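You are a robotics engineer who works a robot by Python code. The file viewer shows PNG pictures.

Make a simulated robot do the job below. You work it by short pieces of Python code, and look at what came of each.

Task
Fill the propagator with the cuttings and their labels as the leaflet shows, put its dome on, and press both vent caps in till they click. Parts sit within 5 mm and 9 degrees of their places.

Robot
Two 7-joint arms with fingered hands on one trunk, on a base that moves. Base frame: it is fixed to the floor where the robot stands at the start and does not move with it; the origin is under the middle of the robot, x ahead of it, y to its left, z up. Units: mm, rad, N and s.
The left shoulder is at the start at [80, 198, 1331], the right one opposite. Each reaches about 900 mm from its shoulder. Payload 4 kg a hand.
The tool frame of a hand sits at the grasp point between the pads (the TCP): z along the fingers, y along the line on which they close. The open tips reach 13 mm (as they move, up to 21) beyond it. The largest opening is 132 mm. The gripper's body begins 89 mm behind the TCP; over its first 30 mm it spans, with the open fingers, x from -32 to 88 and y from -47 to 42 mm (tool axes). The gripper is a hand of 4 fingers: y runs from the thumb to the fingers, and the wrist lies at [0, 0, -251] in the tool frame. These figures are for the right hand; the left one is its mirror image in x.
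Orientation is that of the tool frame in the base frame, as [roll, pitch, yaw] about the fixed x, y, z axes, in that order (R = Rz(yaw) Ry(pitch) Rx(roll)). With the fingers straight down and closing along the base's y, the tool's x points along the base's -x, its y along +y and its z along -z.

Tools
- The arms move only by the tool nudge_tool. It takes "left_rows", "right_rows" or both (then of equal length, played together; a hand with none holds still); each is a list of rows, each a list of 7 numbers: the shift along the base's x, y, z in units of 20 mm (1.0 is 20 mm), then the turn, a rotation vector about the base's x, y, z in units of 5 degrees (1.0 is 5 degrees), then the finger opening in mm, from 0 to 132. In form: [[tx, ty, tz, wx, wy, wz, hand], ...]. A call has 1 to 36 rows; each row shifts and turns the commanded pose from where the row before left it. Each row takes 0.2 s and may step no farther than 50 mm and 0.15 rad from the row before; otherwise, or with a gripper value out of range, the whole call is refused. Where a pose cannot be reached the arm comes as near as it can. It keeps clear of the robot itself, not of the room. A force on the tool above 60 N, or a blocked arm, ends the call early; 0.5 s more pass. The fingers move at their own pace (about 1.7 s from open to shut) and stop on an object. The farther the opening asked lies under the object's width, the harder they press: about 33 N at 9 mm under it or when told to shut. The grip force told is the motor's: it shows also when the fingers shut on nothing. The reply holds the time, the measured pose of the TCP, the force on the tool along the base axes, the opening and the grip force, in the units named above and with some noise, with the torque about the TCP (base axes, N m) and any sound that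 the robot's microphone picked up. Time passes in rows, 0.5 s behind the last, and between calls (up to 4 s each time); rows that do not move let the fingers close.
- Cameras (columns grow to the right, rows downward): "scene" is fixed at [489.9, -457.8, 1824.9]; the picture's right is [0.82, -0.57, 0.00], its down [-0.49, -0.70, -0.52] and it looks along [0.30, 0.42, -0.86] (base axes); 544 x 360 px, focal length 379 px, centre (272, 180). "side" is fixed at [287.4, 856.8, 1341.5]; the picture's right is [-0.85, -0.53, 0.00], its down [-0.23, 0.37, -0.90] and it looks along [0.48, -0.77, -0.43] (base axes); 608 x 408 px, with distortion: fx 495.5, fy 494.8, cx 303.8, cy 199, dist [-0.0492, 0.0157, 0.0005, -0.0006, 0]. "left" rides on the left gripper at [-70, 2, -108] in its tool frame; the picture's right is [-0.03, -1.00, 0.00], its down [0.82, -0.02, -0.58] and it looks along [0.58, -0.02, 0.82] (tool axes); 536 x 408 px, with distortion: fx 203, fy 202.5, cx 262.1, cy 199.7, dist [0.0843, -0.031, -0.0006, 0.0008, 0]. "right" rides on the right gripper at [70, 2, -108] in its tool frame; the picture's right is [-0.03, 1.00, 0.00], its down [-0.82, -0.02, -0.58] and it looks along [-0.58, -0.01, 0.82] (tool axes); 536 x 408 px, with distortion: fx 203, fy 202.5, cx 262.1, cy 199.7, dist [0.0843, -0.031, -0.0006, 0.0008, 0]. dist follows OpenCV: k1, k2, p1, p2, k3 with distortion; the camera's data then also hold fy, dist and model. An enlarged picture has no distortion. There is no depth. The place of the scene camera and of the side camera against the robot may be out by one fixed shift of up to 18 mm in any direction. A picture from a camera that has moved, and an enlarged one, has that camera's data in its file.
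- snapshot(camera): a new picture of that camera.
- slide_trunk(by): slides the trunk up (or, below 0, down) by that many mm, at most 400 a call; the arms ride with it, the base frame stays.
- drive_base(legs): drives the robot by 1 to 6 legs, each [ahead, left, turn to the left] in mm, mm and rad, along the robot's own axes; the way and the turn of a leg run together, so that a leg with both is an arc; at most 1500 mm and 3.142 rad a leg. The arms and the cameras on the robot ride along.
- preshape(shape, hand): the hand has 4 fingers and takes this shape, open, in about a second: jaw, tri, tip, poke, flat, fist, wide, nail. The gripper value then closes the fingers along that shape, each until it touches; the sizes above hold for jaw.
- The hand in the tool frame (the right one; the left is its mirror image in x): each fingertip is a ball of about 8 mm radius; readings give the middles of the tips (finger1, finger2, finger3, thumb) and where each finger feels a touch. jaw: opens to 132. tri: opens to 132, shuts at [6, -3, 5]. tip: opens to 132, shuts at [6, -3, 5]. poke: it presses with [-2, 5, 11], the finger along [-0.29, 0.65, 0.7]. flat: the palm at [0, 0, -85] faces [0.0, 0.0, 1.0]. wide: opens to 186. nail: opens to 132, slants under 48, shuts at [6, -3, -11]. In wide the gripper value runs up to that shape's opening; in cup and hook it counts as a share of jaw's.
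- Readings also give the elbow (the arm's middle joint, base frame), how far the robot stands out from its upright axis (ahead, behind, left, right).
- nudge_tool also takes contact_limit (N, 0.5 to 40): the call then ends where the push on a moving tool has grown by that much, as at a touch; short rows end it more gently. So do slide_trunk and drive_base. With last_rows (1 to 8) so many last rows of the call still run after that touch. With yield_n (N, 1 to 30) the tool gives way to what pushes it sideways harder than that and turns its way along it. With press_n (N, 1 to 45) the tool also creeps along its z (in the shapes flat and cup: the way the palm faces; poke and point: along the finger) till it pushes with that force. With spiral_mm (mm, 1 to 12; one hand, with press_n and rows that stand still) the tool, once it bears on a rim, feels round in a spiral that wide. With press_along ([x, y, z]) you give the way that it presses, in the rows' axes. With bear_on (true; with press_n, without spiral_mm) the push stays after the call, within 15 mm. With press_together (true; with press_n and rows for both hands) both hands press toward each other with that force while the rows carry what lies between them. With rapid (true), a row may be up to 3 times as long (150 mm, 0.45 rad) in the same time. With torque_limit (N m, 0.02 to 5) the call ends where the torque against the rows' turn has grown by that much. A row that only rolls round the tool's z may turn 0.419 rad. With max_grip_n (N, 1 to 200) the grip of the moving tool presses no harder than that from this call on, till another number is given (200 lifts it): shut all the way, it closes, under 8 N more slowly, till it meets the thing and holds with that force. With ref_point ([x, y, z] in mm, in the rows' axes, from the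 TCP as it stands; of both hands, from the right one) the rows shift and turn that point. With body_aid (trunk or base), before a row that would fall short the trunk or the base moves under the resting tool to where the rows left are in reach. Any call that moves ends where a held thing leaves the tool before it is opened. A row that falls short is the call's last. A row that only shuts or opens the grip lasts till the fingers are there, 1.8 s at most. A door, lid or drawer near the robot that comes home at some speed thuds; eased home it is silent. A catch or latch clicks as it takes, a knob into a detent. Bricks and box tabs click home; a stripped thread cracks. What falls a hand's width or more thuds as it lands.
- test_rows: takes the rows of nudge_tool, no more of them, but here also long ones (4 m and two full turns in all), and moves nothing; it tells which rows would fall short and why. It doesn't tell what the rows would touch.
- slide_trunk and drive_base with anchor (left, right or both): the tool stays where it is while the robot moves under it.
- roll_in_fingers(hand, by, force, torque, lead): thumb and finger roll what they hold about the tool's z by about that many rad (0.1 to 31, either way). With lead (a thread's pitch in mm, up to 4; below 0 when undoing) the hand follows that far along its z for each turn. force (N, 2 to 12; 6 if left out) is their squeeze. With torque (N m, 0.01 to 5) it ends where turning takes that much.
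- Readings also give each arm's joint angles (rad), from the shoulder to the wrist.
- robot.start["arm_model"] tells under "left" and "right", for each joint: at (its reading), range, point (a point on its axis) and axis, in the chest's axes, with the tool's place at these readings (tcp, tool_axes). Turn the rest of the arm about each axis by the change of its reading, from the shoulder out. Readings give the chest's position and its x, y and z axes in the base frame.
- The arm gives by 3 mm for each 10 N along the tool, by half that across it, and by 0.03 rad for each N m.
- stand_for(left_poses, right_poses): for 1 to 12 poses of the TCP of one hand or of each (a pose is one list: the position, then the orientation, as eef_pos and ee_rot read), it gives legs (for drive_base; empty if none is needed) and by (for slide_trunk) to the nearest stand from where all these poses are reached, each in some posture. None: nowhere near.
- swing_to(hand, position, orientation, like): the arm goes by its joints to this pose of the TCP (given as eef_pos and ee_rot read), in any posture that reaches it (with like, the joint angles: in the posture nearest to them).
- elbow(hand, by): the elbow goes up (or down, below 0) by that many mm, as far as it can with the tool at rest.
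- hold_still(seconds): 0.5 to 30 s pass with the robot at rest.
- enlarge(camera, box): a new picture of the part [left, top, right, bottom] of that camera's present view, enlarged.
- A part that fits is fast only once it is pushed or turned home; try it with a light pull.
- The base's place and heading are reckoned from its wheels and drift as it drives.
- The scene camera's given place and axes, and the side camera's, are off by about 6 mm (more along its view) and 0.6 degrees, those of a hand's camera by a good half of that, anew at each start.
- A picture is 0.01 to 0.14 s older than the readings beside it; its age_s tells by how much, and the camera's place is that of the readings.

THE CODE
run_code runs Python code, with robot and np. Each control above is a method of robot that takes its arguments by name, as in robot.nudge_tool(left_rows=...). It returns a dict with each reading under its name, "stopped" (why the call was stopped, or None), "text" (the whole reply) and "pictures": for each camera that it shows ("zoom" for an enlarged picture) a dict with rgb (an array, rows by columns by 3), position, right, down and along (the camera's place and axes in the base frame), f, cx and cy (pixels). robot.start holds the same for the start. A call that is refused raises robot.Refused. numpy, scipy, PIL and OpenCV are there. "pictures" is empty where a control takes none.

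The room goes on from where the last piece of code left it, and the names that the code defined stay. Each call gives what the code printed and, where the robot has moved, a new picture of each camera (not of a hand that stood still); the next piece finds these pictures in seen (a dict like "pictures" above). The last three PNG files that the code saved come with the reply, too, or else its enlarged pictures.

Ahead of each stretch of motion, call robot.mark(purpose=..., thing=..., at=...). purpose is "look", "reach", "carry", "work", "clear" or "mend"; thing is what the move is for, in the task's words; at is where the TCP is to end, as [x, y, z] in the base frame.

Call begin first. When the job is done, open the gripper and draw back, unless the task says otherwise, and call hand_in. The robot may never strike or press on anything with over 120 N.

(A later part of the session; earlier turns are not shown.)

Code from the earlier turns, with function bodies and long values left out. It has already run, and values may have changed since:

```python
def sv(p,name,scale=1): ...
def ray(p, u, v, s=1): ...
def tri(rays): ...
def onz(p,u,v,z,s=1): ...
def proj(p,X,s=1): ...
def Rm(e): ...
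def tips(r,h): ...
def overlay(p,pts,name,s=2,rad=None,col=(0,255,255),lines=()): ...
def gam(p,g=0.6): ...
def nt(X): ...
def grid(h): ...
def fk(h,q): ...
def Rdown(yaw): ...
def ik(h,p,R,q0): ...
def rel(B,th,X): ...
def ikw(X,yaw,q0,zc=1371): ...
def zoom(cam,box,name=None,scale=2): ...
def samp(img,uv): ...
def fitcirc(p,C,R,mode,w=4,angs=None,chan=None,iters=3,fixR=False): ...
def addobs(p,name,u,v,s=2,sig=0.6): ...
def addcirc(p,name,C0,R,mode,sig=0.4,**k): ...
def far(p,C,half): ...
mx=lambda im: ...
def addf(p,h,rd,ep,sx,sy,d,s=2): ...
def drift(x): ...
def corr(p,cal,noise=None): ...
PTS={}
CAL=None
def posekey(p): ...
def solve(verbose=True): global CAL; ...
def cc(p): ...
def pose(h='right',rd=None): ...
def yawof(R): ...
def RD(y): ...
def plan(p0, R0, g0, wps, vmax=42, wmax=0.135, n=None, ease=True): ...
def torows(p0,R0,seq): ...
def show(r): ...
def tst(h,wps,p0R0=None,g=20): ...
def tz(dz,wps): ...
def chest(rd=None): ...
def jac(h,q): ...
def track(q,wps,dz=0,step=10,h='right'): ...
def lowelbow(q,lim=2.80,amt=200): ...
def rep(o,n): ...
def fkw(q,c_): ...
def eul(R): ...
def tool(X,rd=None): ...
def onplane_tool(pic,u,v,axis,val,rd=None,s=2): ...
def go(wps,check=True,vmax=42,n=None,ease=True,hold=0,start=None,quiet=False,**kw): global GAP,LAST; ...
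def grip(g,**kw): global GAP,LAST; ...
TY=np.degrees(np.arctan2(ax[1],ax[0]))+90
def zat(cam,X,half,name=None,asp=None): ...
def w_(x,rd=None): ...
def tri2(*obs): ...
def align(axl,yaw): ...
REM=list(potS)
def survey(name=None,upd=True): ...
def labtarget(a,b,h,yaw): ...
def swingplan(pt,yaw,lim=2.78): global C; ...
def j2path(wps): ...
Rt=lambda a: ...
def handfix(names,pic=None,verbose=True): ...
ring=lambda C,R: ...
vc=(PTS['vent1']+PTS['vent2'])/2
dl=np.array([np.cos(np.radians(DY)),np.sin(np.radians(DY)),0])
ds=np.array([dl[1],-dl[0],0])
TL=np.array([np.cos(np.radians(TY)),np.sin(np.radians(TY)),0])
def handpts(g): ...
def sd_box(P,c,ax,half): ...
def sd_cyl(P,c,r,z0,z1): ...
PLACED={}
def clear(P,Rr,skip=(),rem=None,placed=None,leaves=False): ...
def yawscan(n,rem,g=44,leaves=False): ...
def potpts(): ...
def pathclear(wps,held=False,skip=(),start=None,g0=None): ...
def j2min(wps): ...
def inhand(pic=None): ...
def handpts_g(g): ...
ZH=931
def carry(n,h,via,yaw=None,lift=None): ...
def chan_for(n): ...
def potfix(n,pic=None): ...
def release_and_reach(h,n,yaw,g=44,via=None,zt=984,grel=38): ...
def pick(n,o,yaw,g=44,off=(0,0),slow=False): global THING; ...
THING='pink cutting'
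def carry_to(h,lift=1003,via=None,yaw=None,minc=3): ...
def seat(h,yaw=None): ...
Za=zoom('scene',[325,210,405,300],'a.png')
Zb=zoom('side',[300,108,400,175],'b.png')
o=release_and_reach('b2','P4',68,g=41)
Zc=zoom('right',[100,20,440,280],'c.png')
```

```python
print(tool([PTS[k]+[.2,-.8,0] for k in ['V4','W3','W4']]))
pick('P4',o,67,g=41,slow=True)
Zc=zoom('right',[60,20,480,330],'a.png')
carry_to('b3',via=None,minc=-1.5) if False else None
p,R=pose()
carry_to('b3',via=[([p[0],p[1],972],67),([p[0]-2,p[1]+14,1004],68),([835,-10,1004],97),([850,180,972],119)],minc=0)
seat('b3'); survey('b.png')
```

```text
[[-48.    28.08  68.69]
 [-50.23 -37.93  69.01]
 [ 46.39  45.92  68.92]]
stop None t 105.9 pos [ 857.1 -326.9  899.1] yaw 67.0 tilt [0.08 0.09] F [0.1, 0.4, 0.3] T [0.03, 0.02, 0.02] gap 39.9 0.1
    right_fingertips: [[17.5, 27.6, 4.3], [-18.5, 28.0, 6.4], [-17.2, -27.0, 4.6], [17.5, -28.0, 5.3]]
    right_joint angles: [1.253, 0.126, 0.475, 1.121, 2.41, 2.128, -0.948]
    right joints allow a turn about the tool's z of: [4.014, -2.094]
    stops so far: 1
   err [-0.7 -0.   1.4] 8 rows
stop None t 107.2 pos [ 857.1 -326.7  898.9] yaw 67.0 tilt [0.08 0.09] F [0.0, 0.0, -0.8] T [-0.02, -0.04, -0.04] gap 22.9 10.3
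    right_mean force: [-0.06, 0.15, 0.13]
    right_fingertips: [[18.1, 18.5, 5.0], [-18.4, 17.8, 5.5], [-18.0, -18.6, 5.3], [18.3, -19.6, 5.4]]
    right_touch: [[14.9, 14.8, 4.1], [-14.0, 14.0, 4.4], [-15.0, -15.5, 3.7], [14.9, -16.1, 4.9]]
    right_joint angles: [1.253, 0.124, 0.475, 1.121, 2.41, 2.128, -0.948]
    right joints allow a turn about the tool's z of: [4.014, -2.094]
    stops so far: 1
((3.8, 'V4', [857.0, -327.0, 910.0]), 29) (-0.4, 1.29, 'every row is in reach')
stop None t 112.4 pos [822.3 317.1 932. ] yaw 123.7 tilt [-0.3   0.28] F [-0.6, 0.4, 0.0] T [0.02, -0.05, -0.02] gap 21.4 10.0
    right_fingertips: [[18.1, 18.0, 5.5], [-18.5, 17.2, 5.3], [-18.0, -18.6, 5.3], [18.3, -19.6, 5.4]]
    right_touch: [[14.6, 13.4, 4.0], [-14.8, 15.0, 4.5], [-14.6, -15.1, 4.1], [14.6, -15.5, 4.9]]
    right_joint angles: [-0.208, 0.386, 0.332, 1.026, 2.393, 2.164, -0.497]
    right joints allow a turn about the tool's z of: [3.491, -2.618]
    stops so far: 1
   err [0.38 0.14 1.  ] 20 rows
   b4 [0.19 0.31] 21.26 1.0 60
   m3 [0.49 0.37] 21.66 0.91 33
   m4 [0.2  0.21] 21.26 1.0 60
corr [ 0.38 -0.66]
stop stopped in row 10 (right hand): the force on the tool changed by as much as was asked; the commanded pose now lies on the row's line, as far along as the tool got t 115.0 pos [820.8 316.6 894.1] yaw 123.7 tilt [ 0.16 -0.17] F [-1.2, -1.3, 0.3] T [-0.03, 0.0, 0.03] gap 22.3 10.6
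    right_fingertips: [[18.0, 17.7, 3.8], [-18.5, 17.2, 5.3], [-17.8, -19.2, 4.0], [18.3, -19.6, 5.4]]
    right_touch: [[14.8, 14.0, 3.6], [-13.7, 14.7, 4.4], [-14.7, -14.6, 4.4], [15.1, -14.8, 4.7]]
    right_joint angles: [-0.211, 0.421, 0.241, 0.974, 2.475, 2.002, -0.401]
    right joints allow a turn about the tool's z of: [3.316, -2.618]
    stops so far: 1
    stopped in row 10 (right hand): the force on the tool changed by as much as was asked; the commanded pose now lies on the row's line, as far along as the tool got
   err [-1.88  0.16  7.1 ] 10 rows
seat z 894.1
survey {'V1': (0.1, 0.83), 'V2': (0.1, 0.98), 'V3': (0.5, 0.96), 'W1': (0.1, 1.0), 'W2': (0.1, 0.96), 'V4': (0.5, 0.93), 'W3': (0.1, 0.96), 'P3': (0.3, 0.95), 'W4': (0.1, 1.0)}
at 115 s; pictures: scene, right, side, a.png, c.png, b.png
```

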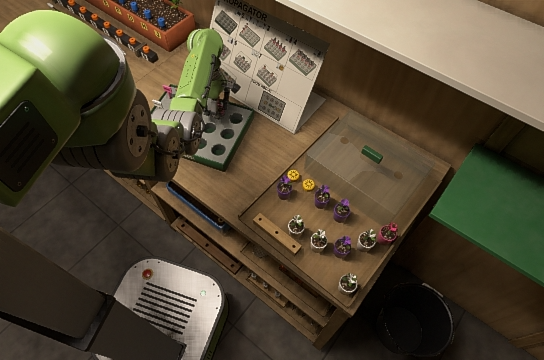

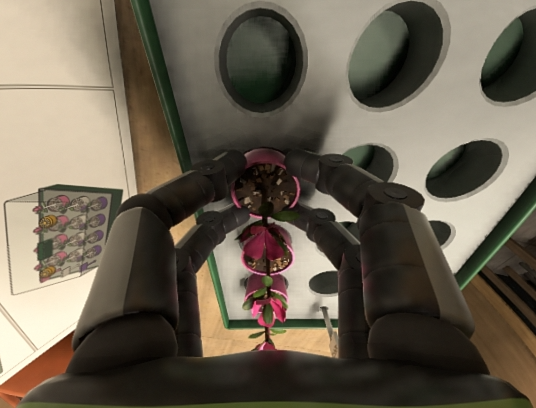

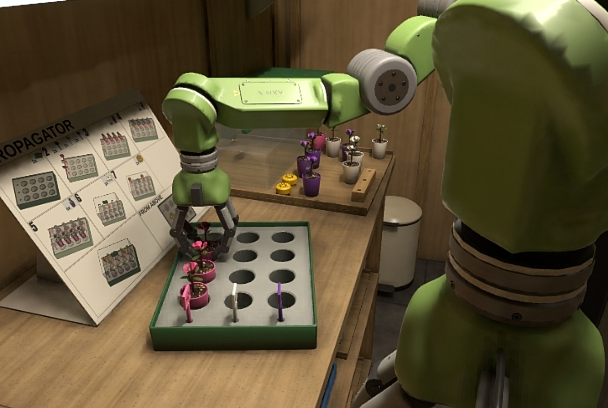

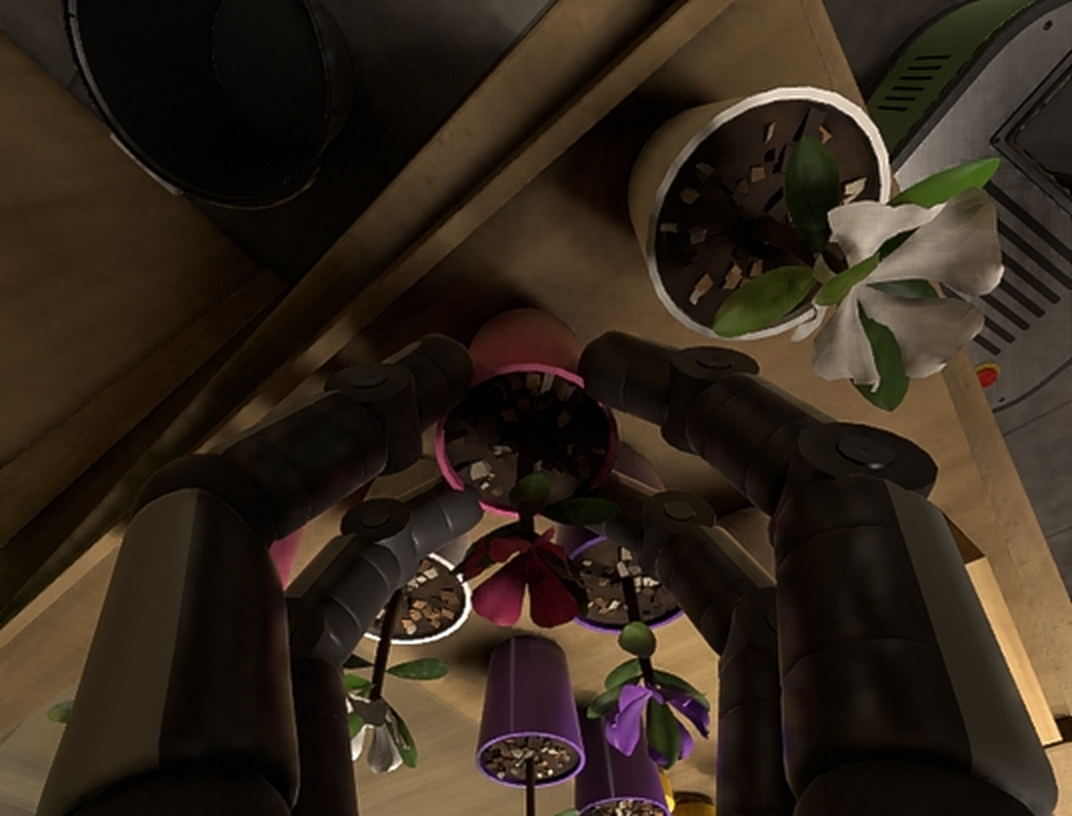

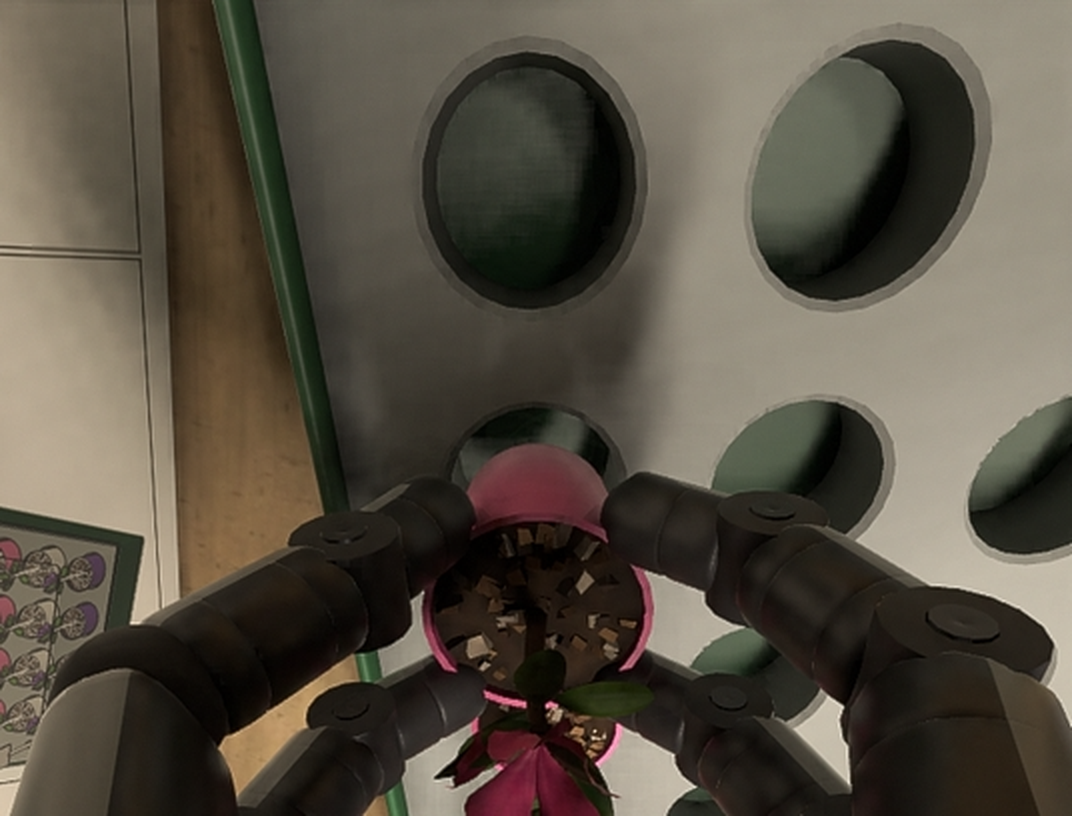

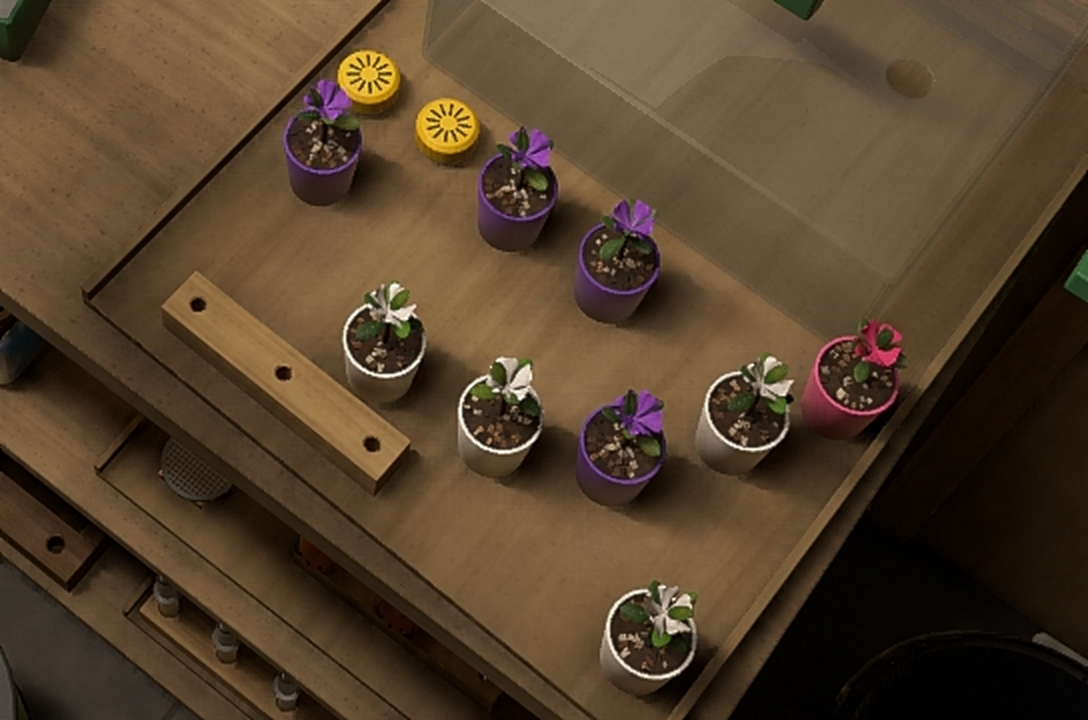

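```python
o=release_and_reach('b3','P3',16,g=42)
Zc=zoom('right',[100,20,440,280],'c.png')
q=corr(Zc,CAL)
box=lambda z:[vc*[1,1,0]+[0,0,z]+a*146.5*dl+b*109*ds for a,b in [(1,1),(1,-1),(-1,-1),(-1,1),(1,1)]]
overlay(q,[],'c.png',lines=[np.array([vc*[1,1,0]+[0,0,z]+a*dl+b*ds for a,b in [(-60,-109),(-146.5,-109),(-146.5,0)]]) for z in (940,850)])
```

```text
survey {'V1': (0.1, 0.85), 'V2': (0.1, 0.98), 'V3': (0.5, 0.96), 'W1': (0.1, 0.98), 'W2': (0.1, 0.94), 'V4': (0.5, 0.93), 'W3': (0.1, 0.96), 'P3': (0.3, 0.95), 'W4': (0.1, 1.0)}
stop None t 116.4 pos [820.6 316.5 894.1] yaw 123.7 tilt [ 0.16 -0.17] F [-1.4, -0.5, 0.5] T [0.03, 0.02, 0.0] gap 39.2 0.0
    right_mean force: [-0.19, 0.08, 0.14]
    right_fingertips: [[17.4, 26.9, 5.0], [-18.1, 26.6, 5.7], [-18.5, -26.8, 5.2], [17.9, -27.1, 4.3]]
    right_joint angles: [-0.211, 0.419, 0.239, 0.976, 2.477, 2.0, -0.401]
    right joints allow a turn about the tool's z of: [3.316, -2.618]
    stops so far: 1
((16.2, 'dome', [971.0, -311.0, 968.0]), 34) (-0.05, 0.63, 'every row is in reach')
stop None t 121.3 pos [ 970.7 -308.8  966.1] yaw 16.0 tilt [-0.25  0.02] F [-0.2, 0.0, -0.1] T [0.01, 0.03, -0.04] gap 42.3 0.1
    right_fingertips: [[18.7, 28.5, 4.8], [-18.0, 29.7, 4.7], [-18.3, -28.4, 5.6], [18.1, -29.2, 5.4]]
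    right_joint angles: [1.105, 0.576, 0.225, 0.967, 2.358, 2.211, 0.04]
    right joints allow a turn about the tool's z of: [2.967, -3.142]
    stops so far: 1
   err [-0.05  1.78 -1.9 ] 19 rows
potfix P3 [-1.13 -2.54] R 20.68 inl 1.00 52 tool [ 1.95 -3.96 69.79]
at 121 s; pictures: scene, right, side, c.png
```

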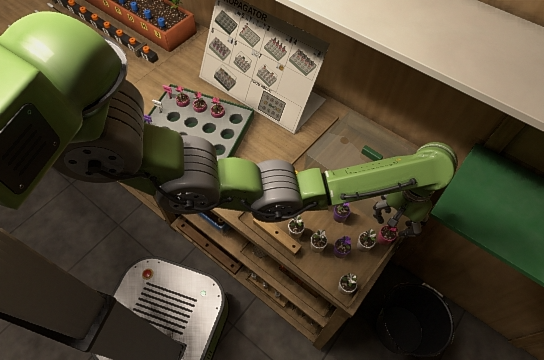

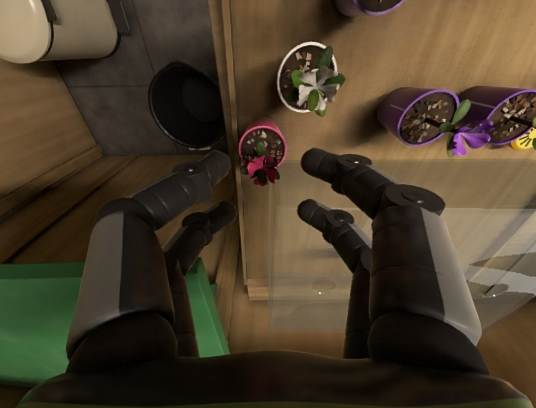

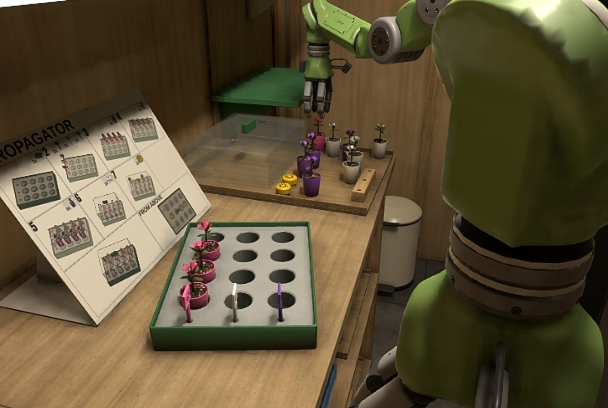

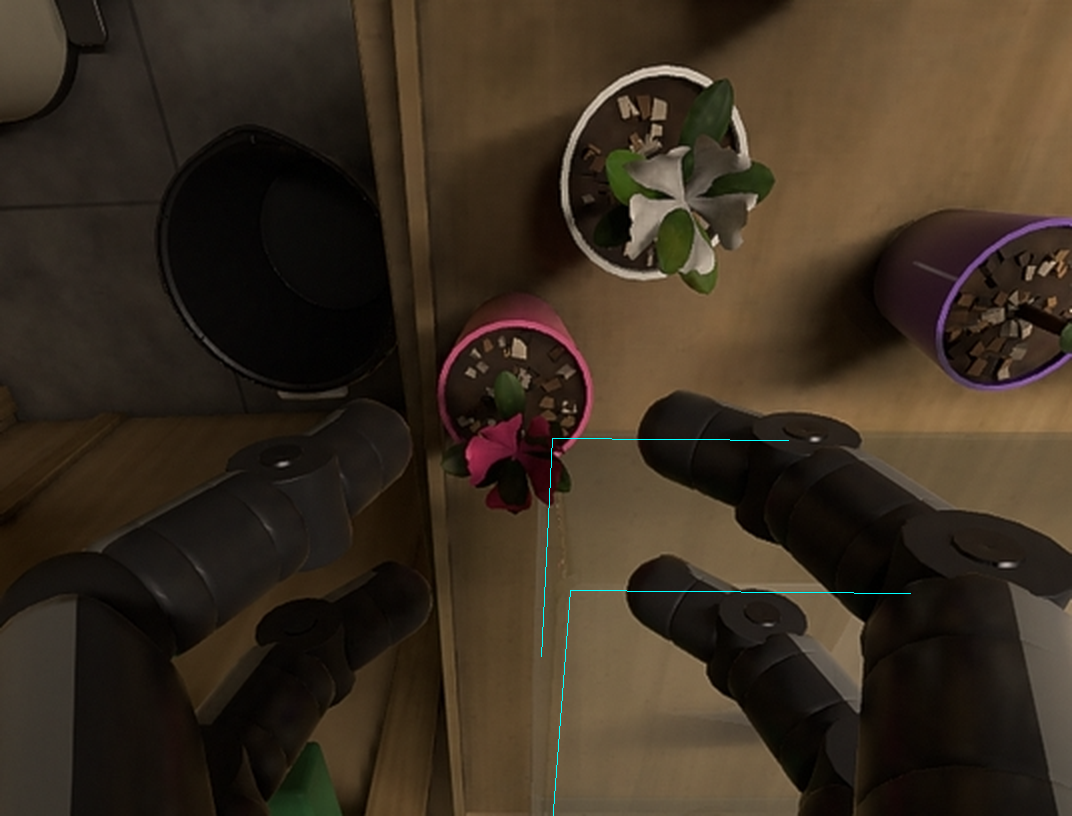

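```python
w1=onz(q,660,430,850,2); w2=onz(q,1000,433,850,2); w3=onz(q,700,584,939,2)
print('wall from pot',[(w-o[0])@ds for w in (w1,w2,w3)])
def pick(n,o,yaw,g=44,off=(0,0),slow=False):
    global THING
    THING={'P':'pink','W':'white','V':'purple'}[n[0]]+' cutting'
    c=np.r_[o[0][:2]+off,897.0]; assert o[2]>0.65 and np.linalg.norm(o[0][:2]-PTS[n][:2])<4.5 and abs(o[1]-20.9)<0.9
    kw=dict(contact_limit=3) if slow=='limit' else {}
    r=go([(c+[0,0,52],yaw,g),(c+[0,0,12],yaw,g),(c,yaw,g)],vmax=12 if slow else 20,**kw)
    assert not r['stopped'] and abs(r['right_contact_force'][2])<3 and 'right_touch' not in r['text']
    r=grip(0,max_grip_n=10)
    assert 19<r['right_finger_gap']<31 and r['text'].split('right_touch:')[1].split('\n')[0].count('[')==5
    REM.remove(n)
assert min((w-o[0])@ds for w in (w1,w2,w3))>29
pick('P3',o,15,g=42,off=-0.5*ds[:2],slow=True)
Zc=zoom('right',[60,20,480,330],'a.png')
p,R=pose()
carry_to('b4',via=[([p[0],p[1],960],15),([p[0]-22,p[1]+6,1002],18),([868,-150,1004],62),([850,20,1000],95),([858,170,968],118)],minc=0)
seat('b4'); survey('b.png')
```

```text
wall from pot [np.float64(29.52453070650151), np.float64(29.44561703569636), np.float64(31.49782420945648)]
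stop None t 123.3 pos [ 969.4 -314.3  898.3] yaw 15.3 tilt [-0.16 -0.08] F [0.5, 0.9, 0.1] T [0.01, 0.0, -0.01] gap 42.3 0.1
    right_fingertips: [[18.7, 28.5, 4.8], [-18.0, 29.7, 4.7], [-18.3, -28.4, 5.6], [18.1, -29.2, 5.4]]
    right_joint angles: [1.114, 0.648, 0.066, 0.848, 2.531, 1.899, 0.218]
    right joints allow a turn about the tool's z of: [2.793, -3.316]
    stops so far: 1
   err [ 0.26 -1.06  1.3 ] 8 rows
stop None t 125.0 pos [ 969.3 -314.4  898.1] yaw 15.3 tilt [-0.16 -0.08] F [-0.3, 0.3, -0.5] T [-0.01, 0.03, 0.0] gap 25.3 7.4
    right_mean force: [0.1, 0.4, 0.04]
    right_fingertips: [[17.8, 16.6, 3.1], [-18.4, 19.6, 4.6], [-17.9, -20.9, 5.0], [19.7, -18.3, 3.9]]
    right_touch: [[14.2, 13.6, 4.0], [-14.6, 15.0, 4.2], [-14.7, -16.8, 3.5], [13.9, -14.9, 4.3]]
    right_joint angles: [1.114, 0.646, 0.066, 0.85, 2.531, 1.899, 0.218]
    right joints allow a turn about the tool's z of: [2.793, -3.316]
    stops so far: 1
((6.1, 'dome', [969.0, -314.0, 932.0]), 28) (-0.32, 1.01, 'every row is in reach')
stop None t 130.4 pos [857.8 262.4 929.8] yaw 123.9 tilt [-0.2   0.35] F [0.3, 0.2, -0.4] T [-0.03, -0.01, 0.02] gap 24.2 6.7
    right_fingertips: [[17.5, 15.9, 5.1], [-18.4, 19.6, 4.6], [-17.9, -20.9, 5.0], [18.7, -18.1, 4.0]]
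    right_touch: [[14.0, 12.9, 4.2], [-14.9, 14.8, 4.9], [-14.8, -16.7, 4.2], [14.3, -14.3, 4.2]]
    right_joint angles: [-0.077, 0.307, 0.408, 1.038, 2.386, 2.18, -0.637]
    right joints allow a turn about the tool's z of: [3.665, -2.443]
    stops so far: 1
   err [ 0.36 -1.45 -1.2 ] 21 rows
   m4 [1.35 1.26] 22.73 0.93 30
corr [1.54 1.88]
stop stopped in row 9 (right hand): the force on the tool changed by as much as was asked; the commanded pose now lies on the row's line, as far along as the tool got t 132.9 pos [859.2 265.1 890.8] yaw 123.9 tilt [0.2  0.07] F [-1.2, -0.4, 1.0] T [-0.04, -0.01, -0.03] gap 24.8 8.3
    right_fingertips: [[17.6, 16.6, 3.8], [-18.4, 19.6, 4.6], [-18.3, -20.0, 4.8], [17.7, -17.6, 4.3]]
    right_touch: [[14.3, 12.7, 4.1], [-15.4, 15.1, 3.4], [-14.8, -16.1, 4.5], [14.0, -14.1, 4.5]]
    right_joint angles: [-0.084, 0.356, 0.304, 0.983, 2.473, 2.009, -0.534]
    right joints allow a turn about the tool's z of: [3.491, -2.443]
    stops so far: 1
    stopped in row 9 (right hand): the force on the tool changed by as much as was asked; the commanded pose now lies on the row's line, as far along as the tool got
   err [-0.14  0.82  3.8 ] 9 rows
seat z 890.8
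survey {'V1': (0.1, 0.88), 'V2': (0.1, 0.98), 'V3': (0.5, 0.96), 'W1': (0.1, 0.98), 'W2': (0.1, 0.94), 'V4': (0.4, 0.91), 'W3': (0.1, 0.98), 'W4': (0.1, 1.0)}
at 133 s; pictures: scene, right, side, a.png, c.png, b.png
```

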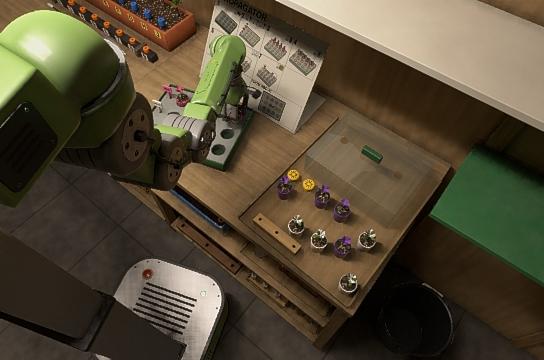

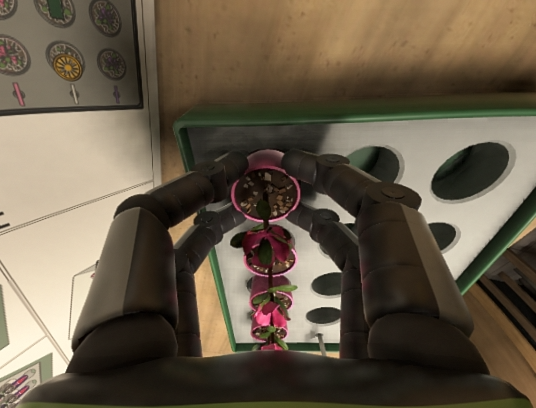

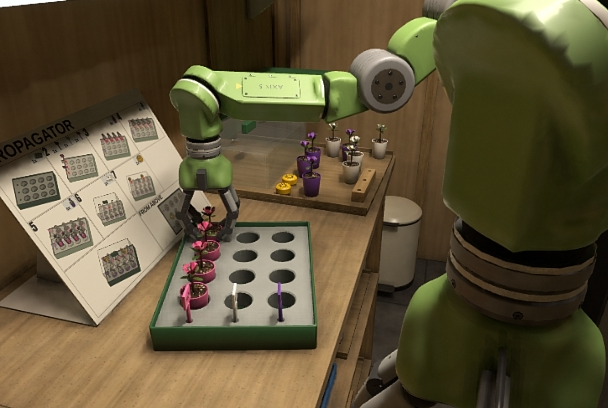

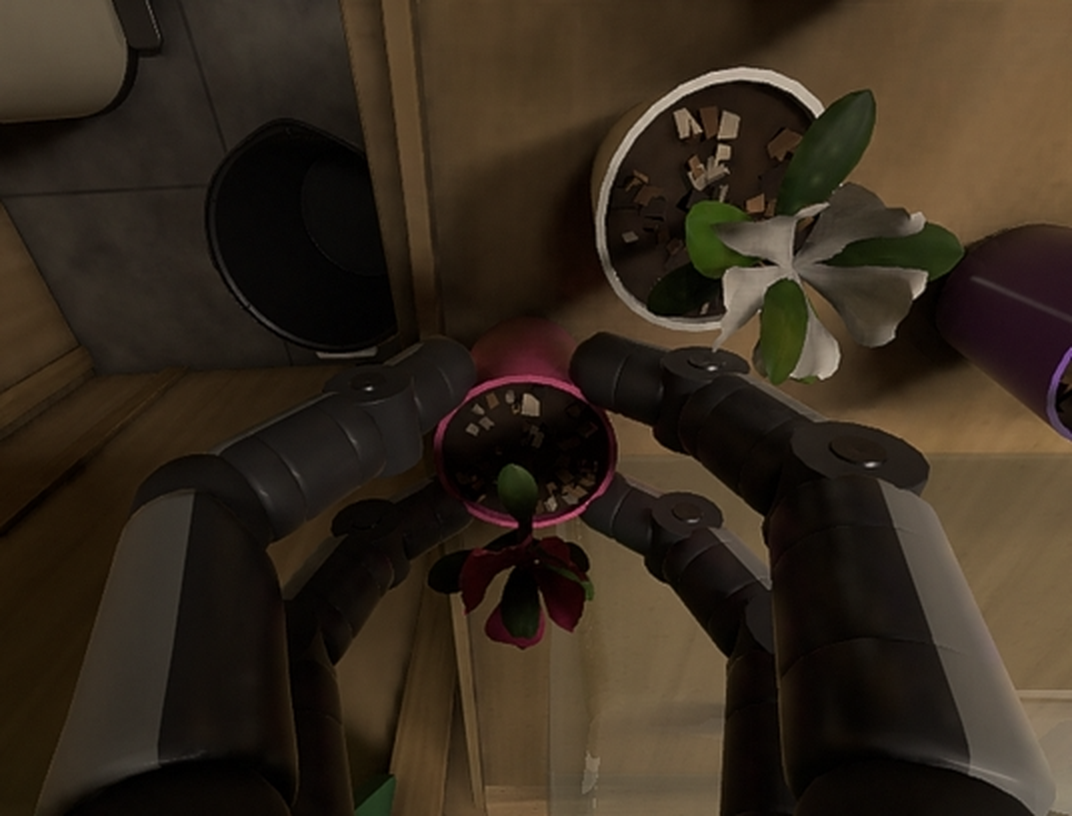

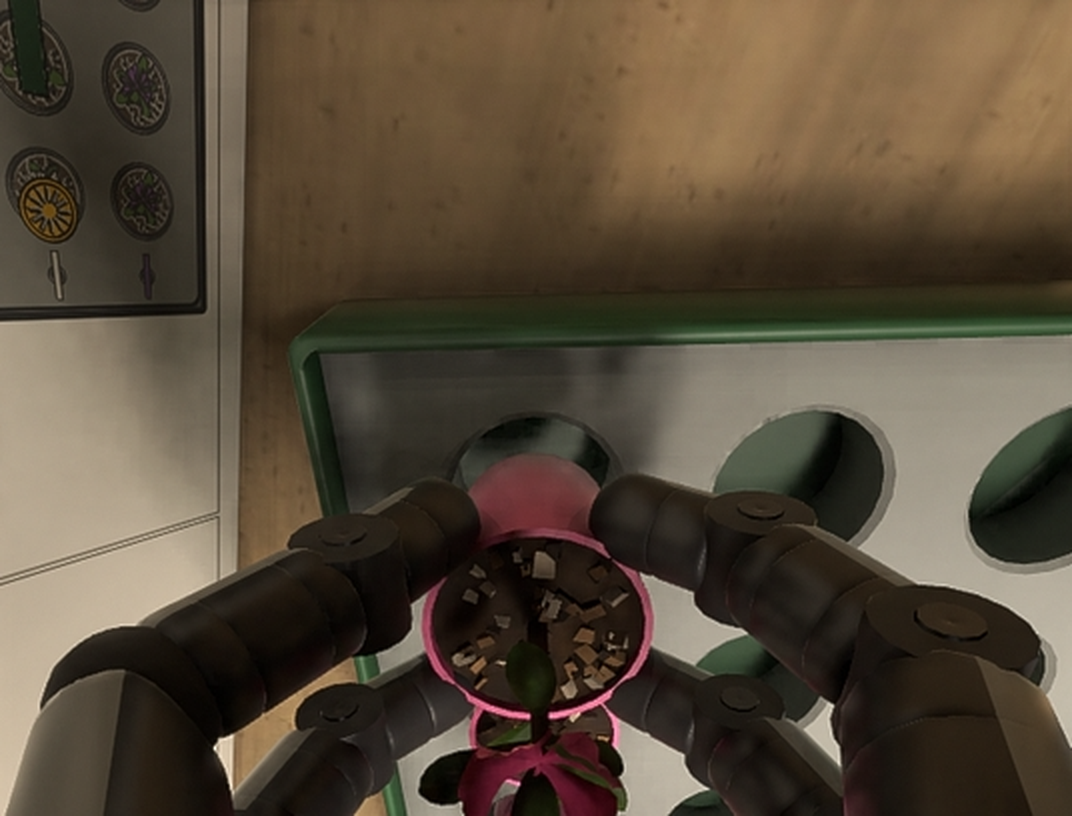

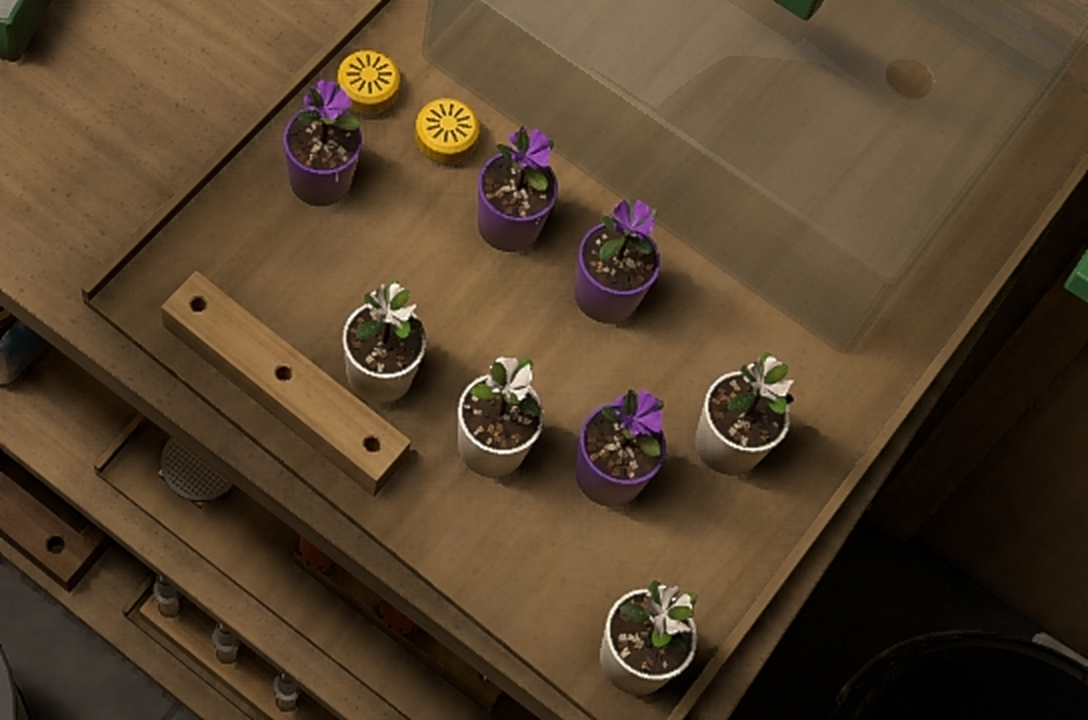

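```python
pl_={k:1 for k in ['b1','b2','b3','b4']}
for h in ['m1','m2','m3','m4','f1','f2','f3','f4']:
    out=[]
    for dy in range(-90,91,15):
        cs=[]
        for g in (24,36):
            H,Rr=handpts(g); cs.append(min(clear(np.r_[PTS[h][:2],z]+H@RD(TY+dy).T,Rr,rem=[],placed=pl_)[0] for z in(891,905,920)))
        out.append('%d:%.0f/%.0f'%(dy,*cs))
    print(h,' '.join(out)); pl_[h]=1
```

```text
m1 -90:6/6 -75:-7/-7 -60:-11/-11 -45:-6/-5 -30:-4/-6 -15:-5/-8 0:4/2 15:-5/-8 30:-4/-6 45:-6/-6 60:-11/-11 75:-6/-7 90:6/6
m2 -90:3/1 -75:-7/-10 -60:-6/-7 -45:2/0 -30:-4/-6 -15:-5/-8 0:4/2 15:-5/-8 30:-4/-6 45:2/0 60:-6/-7 75:-7/-10 90:3/1
m3 -90:3/0 -75:-7/-10 -60:-6/-7 -45:2/0 -30:-4/-6 -15:-5/-8 0:4/2 15:-5/-8 30:-4/-6 45:2/0 60:-6/-7 75:-7/-10 90:3/0
m4 -90:3/0 -75:-7/-10 -60:-6/-7 -45:1/-3 -30:-4/-6 -15:-5/-8 0:4/2 15:-5/-8 30:-4/-6 45:1/-3 60:-6/-7 75:-7/-10 90:3/0
f1 -90:6/6 -75:-7/-7 -60:-11/-11 -45:-6/-5 -30:-4/-6 -15:-5/-8 0:4/2 15:-5/-8 30:-4/-6 45:-6/-6 60:-11/-11 75:-6/-7 90:6/6
f2 -90:3/1 -75:-7/-10 -60:-6/-7 -45:2/0 -30:-4/-6 -15:-5/-8 0:4/2 15:-5/-8 30:-4/-6 45:2/0 60:-6/-7 75:-7/-10 90:3/1
f3 -90:3/1 -75:-7/-10 -60:-6/-7 -45:2/0 -30:-4/-6 -15:-5/-8 0:4/2 15:-5/-8 30:-4/-6 45:2/0 60:-6/-7 75:-7/-10 90:3/1
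f4 -90:3/0 -75:-7/-10 -60:-6/-7 -45:1/-3 -30:-4/-6 -15:-5/-8 0:4/2 15:-5/-8 30:-4/-6 45:1/-3 60:-6/-7 75:-7/-10 90:3/0
at 133 s; pictures: none, as the robot has not moved
```

```python
def handfix(names,pic=None,verbose=True):
    pic=pic or zoom('right',[90,0,440,200]); q=corr(pic,CAL); D=[]
    for n in names:
        o=fitcirc(q,PTS[n],21.25,'up',angs=far(q,PTS[n],110),w=5)
        if o is not None and o[2]>0.7 and o[3]>25 and abs(o[1]-21.3)<0.45: D.append(o[0]-PTS[n]); verbose and print('  ',n,(o[0]-PTS[n])[:2],round(o[1],2),round(o[2],2),o[3])
    return np.array(D)
def bestyaw(n,need=9):
    res=yawscan(n,REM); ok=[(abs(y-TY),y,c) for c,y in res if c[0]>=need and y<=140]
    if ok: _,y,c=min(ok); y=TY if abs(y-TY)<3 else y
    else: c,y=max(res)
    print('yaw',n,y,c); return y
def lowcarry(h):
    # lowest lift and simplest way that clears everything
    p,R=pose(); y0=yawof(R); H=np.r_[PTS[h][:2],ZH]; Y=lambda f: y0+(TY-y0)*f; E=np.r_[(PTS[h[0]+'4']-75*TL)[:2],0]; best=None
    for lift in (950,965,1004):
        for xm in (None,785,770,755):
            tgt=E if xm is None else np.array([xm,-30,0.]); d=tgt-p; d[2]=0; L=np.linalg.norm(d); d/=L
            via=[([p[0],p[1],lift-28],y0),([*(p+d*16)[:2],lift],Y(0.04))]
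            if xm is not None and p[1]<-90: via.append(([xm,-30,lift],Y(0.5)))
            elif xm is not None: continue
            elif lift>1000 and p[1]<-60: via.append(([*(p+d*((-10-p[1])/d[1]))[:2],lift],Y(0.5)))
            if h[1]!='4': via.append(([E[0],E[1],min(max(lift,958),972)],Y(0.9)))
            wp=[(v,y,0) for v,y in via]+[(H-34*TL+[0,0,24],Y(0.995),0),(H,TY,0)]
            a=pathclear(wp,held=True)
            if a[0][0]>8 and a[1]>20:
                b=j2min(wp)
                if b[0]>-0.62 and 'every' in b[2]: print('lift',lift,xm); return via
    raise RuntimeError('no way')
def cycle(hprev,n,h,yaw=None,g=44):
    yaw=bestyaw(n) if yaw is None else yaw
    o=release_and_reach(hprev,n,yaw,g=g,grel=35 if hprev[0]!='b' else 38)
    pick(n,o,yaw,g=g)
    carry_to(h,via=lowcarry(h)); seat(h)
cycle('b4','W1','m1')
Zb=zat('side',w_([0,0,0]),70,'b.png')
```

```text
yaw W1 123.90875720042004 (np.float64(21.533204215904664), 'W2')
survey {'V1': (0.1, 0.9), 'V2': (0.1, 0.98), 'V3': (0.5, 0.98), 'W1': (0.1, 0.98), 'W2': (0.1, 0.94), 'V4': (0.6, 0.92), 'W3': (0.1, 0.98), 'W4': (0.1, 1.0)}
stop None t 134.1 pos [860.1 265.5 892.5] yaw 123.9 tilt [0.2  0.07] F [1.2, 0.6, 0.1] T [-0.01, -0.02, 0.0] gap 38.4 0.1
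    right_mean force: [0.18, -0.76, 0.59]
    right_fingertips: [[17.4, 27.6, 4.5], [-17.6, 26.5, 5.1], [-18.1, -27.3, 4.1], [19.3, -25.9, 4.9]]
    right_joint angles: [-0.086, 0.356, 0.304, 0.983, 2.475, 2.007, -0.534]
    right joints allow a turn about the tool's z of: [3.491, -2.443]
    stops so far: 1
((16.9, 'W1', [787.0, -144.0, 974.0]), 21) (-0.6, 1.85, 'every row is in reach')
stop None t 137.4 pos [ 784.2 -157.7  966.7] yaw 123.9 tilt [-0.38 -0.12] F [-0.4, -0.1, 0.2] T [0.02, 0.0, -0.01] gap 43.7 0.0
    right_fingertips: [[17.8, 29.1, 4.8], [-17.3, 29.9, 4.1], [-18.2, -30.2, 5.1], [18.9, -30.2, 5.0]]
    right_joint angles: [0.935, -0.581, 1.042, 1.445, 2.182, 2.464, -1.847]
    right joints allow a turn about the tool's z of: [5.061, -1.222]
    stops so far: 1
   err [-0.51 -0.83 -1.3 ] 14 rows
potfix W1 [0.65 0.6 ] R 20.69 inl 0.98 51 tool [-0.4  -2.23 70.38]
stop None t 139.1 pos [ 785.8 -155.8  896.9] yaw 123.9 tilt [0.31 0.  ] F [0.4, 1.2, 0.4] T [-0.03, -0.02, -0.02] gap 43.7 0.1
    right_fingertips: [[17.8, 29.1, 4.8], [-17.3, 29.9, 4.1], [-18.2, -30.2, 5.1], [18.9, -30.2, 5.0]]
    right_joint angles: [0.934, -0.489, 0.794, 1.45, 2.379, 2.178, -1.649]
    right joints allow a turn about the tool's z of: [4.712, -1.396]
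    stops so far: 1
   err [ 0.43  0.46 -0.1 ] 6 rows
stop None t 140.5 pos [ 786.  -155.8  896.9] yaw 123.9 tilt [0.31 0.  ] F [-0.6, -0.5, 0.2] T [-0.02, -0.01, -0.01] gap 23.5 6.7
    right_mean force: [0.0, 0.04, 0.12]
    right_fingertips: [[17.9, 18.9, 5.1], [-18.0, 19.1, 5.0], [-18.6, -19.6, 5.2], [19.2, -18.3, 5.4]]
    right_touch: [[15.0, 14.9, 5.4], [-13.5, 15.8, 5.0], [-14.5, -15.1, 4.2], [15.9, -15.1, 4.0]]
    right_joint angles: [0.934, -0.489, 0.794, 1.45, 2.379, 2.178, -1.649]
    right joints allow a turn about the tool's z of: [4.712, -1.396]
    stops so far: 1
Traceback (most recent call last):
  File "code75", line 35, in <module>
    cycle('b4','W1','m1')
    ~~~~~^^^^^^^^^^^^^^^^
  File "code75", line 34, in cycle
    carry_to(h,via=lowcarry(h)); seat(h)
                   ~~~~~~~~^^^
  File "code75", line 29, in lowcarry
    raise RuntimeError('no way')
RuntimeError: no way
at 141 s; pictures: scene, right, side, 337_zoom.png, 342_zoom.png
```

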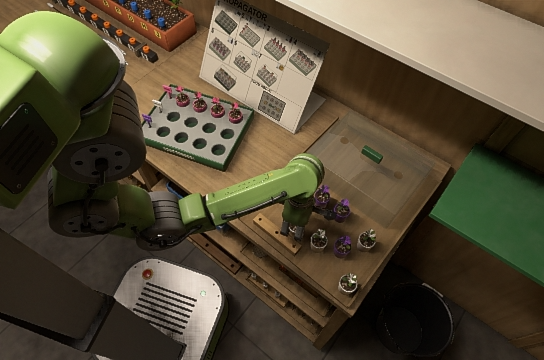

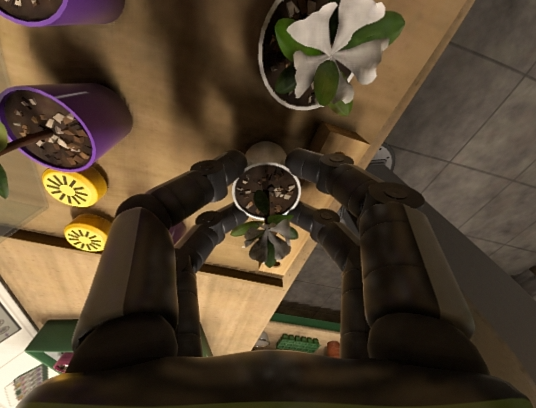

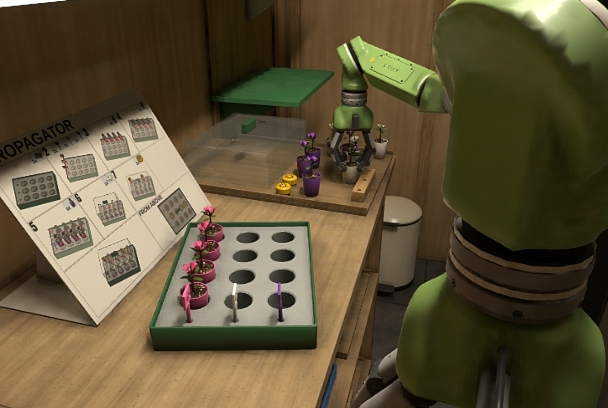

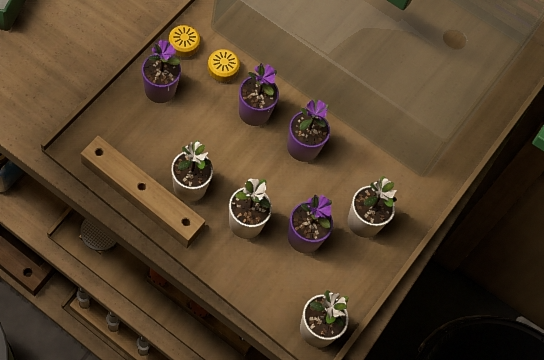

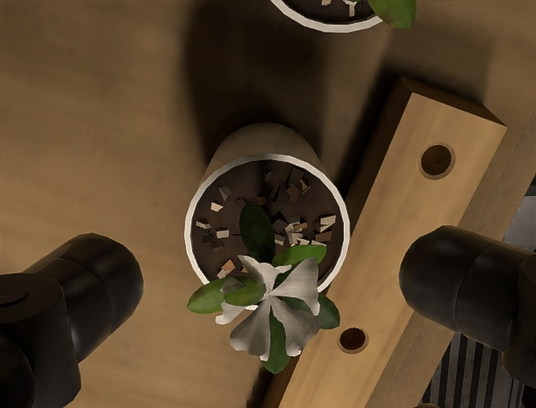

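```python
h='m1'; p,R=pose(); H=np.r_[PTS[h][:2],ZH]; E=np.r_[(PTS['m4']-75*TL)[:2],0]
for lift in (950,958):
  for xm in (778,770):
    via=[([p[0],p[1],lift-28],TY),([p[0]-2,p[1]+16,lift],TY),([xm,-40,lift],TY),([E[0],E[1],960],TY)]
    wp=[(v,y,0) for v,y in via]+[(H-34*TL+[0,0,24],TY,0),(H,TY,0)]
    print(lift,xm,pathclear(wp,held=True),j2min(wp))
```

```text
950 778 ((-2.1, 'V1', [778.0, -40.0, 950.0]), 49) (-0.6, 1.76, 'every row is in reach')
950 770 ((3.9, 'V1', [770.0, -49.0, 950.0]), 49) (-0.63, 1.76, 'every row is in reach')
958 778 ((2.8, 'V1', [778.0, -36.0, 958.0]), 49) (-0.62, 1.78, 'every row is in reach')
958 770 ((9.0, 'V1', [770.0, -46.0, 958.0]), 49) (-0.64, 1.78, 'every row is in reach')
at 141 s; pictures: scene, side
```

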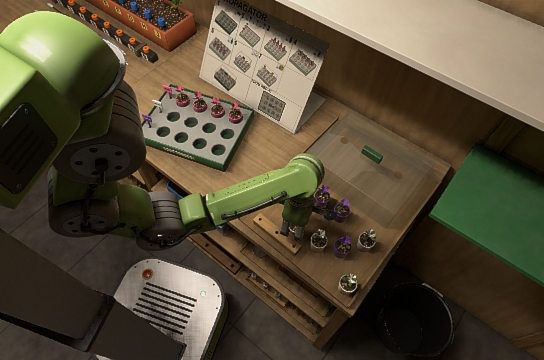

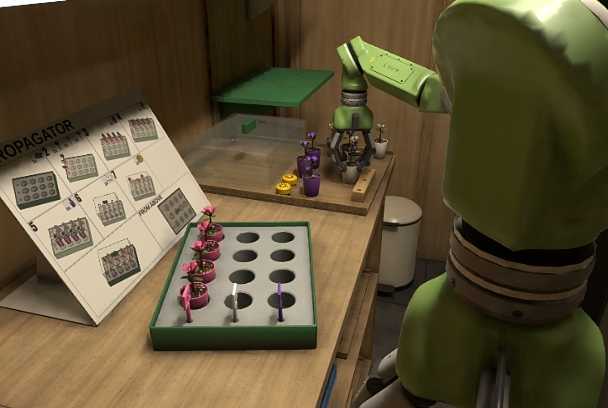

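```python
def lowcarry(h):
    p,R=pose(); y0=yawof(R); H=np.r_[PTS[h][:2],ZH]; Y=lambda f: y0+(TY-y0)*f; E=np.r_[(PTS[h[0]+'4']-75*TL)[:2],0]
    for lift in (952,966,1004):
        for xm in (None,815,830,785,770):
            tgt=E if xm is None else np.array([xm,-30,0.]); d=tgt-p; d[2]=0; L=np.linalg.norm(d); d/=L
            via=[([p[0],p[1],lift-(28 if lift<1000 else 42)],y0),([*(p+d*(16 if lift<1000 else 30))[:2],lift],Y(0.04))]
            if xm is not None and p[1]<-90: via.append(([xm,-30,lift],Y(0.5)))
            elif xm is not None: continue
            elif lift>1000 and p[1]<-60: via.append(([*(p+d*((-10-p[1])/d[1]))[:2],lift],Y(0.5)))
            if h[1]!='4': via.append(([E[0],E[1],min(max(lift,958),972)],Y(0.9)))
            wp=[(v,y,0) for v,y in via]+[(H-34*TL+[0,0,24],Y(0.995),0),(H,TY,0)]
            a=pathclear(wp,held=True)
            if a[0][0]>7 and a[1]>20:
                b=j2min(wp)
                if b[0]>-0.63 and 'every' in b[2]: print('lift',lift,xm); return via
    raise RuntimeError('no way')
carry_to('m1',via=lowcarry('m1')); seat('m1')
Zb=zat('side',w_([0,0,0]),70,'b.png')
```

```text
lift 1004 815
((9.5, 'b1', [700.0, 380.0, 938.0]), 49) (-0.62, 1.88, 'every row is in reach')
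stop None t 144.8 pos [693.2 385.1 931.1] yaw 124.0 tilt [-0.17 -0.12] F [0.1, -0.3, -0.6] T [0.0, -0.02, 0.01] gap 21.7 10.1
    right_fingertips: [[18.0, 18.3, 5.3], [-17.8, 18.0, 5.2], [-18.6, -19.6, 5.2], [19.1, -17.0, 4.8]]
    right_touch: [[15.8, 14.2, 4.0], [-14.1, 14.5, 3.9], [-14.5, -15.6, 3.9], [15.0, -14.5, 4.8]]
    right_joint angles: [-0.499, 0.321, 0.372, 1.061, 2.374, 2.187, -0.223]
    right joints allow a turn about the tool's z of: [3.142, -2.793]
    stops so far: 1
   err [-2.94 -1.46  0.1 ] 19 rows
   m2 [-0.16  0.49] 21.45 1.0 60
   f2 [-0.59  0.17] 21.41 1.0 60
corr [3.13 0.96]
stop stopped in row 10 (right hand): the force on the tool changed by as much as was asked; the commanded pose now lies on the row's line, as far along as the tool got t 147.5 pos [697.5 387.7 892. ] yaw 124.0 tilt [-0.11 -0.  ] F [-1.0, -0.5, 1.8] T [-0.02, -0.01, 0.01] gap 21.7 10.0
    right_fingertips: [[18.0, 18.3, 5.3], [-17.8, 18.0, 5.2], [-18.6, -19.6, 5.2], [19.1, -17.0, 4.8]]
    right_touch: [[14.6, 13.9, 4.5], [-13.9, 15.1, 5.0], [-14.5, -14.8, 4.1], [15.6, -13.4, 4.7]]
    right_joint angles: [-0.49, 0.382, 0.262, 0.99, 2.48, 2.002, -0.124]
    right joints allow a turn about the tool's z of: [3.142, -2.967]
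    stops so far: 1
    stopped in row 10 (right hand): the force on the tool changed by as much as was asked; the commanded pose now lies on the row's line, as far along as the tool got
   err [1.17 1.64 5.  ] 10 rows
seat z 892.0
at 148 s; pictures: scene, right, side, c.png, b.png
```

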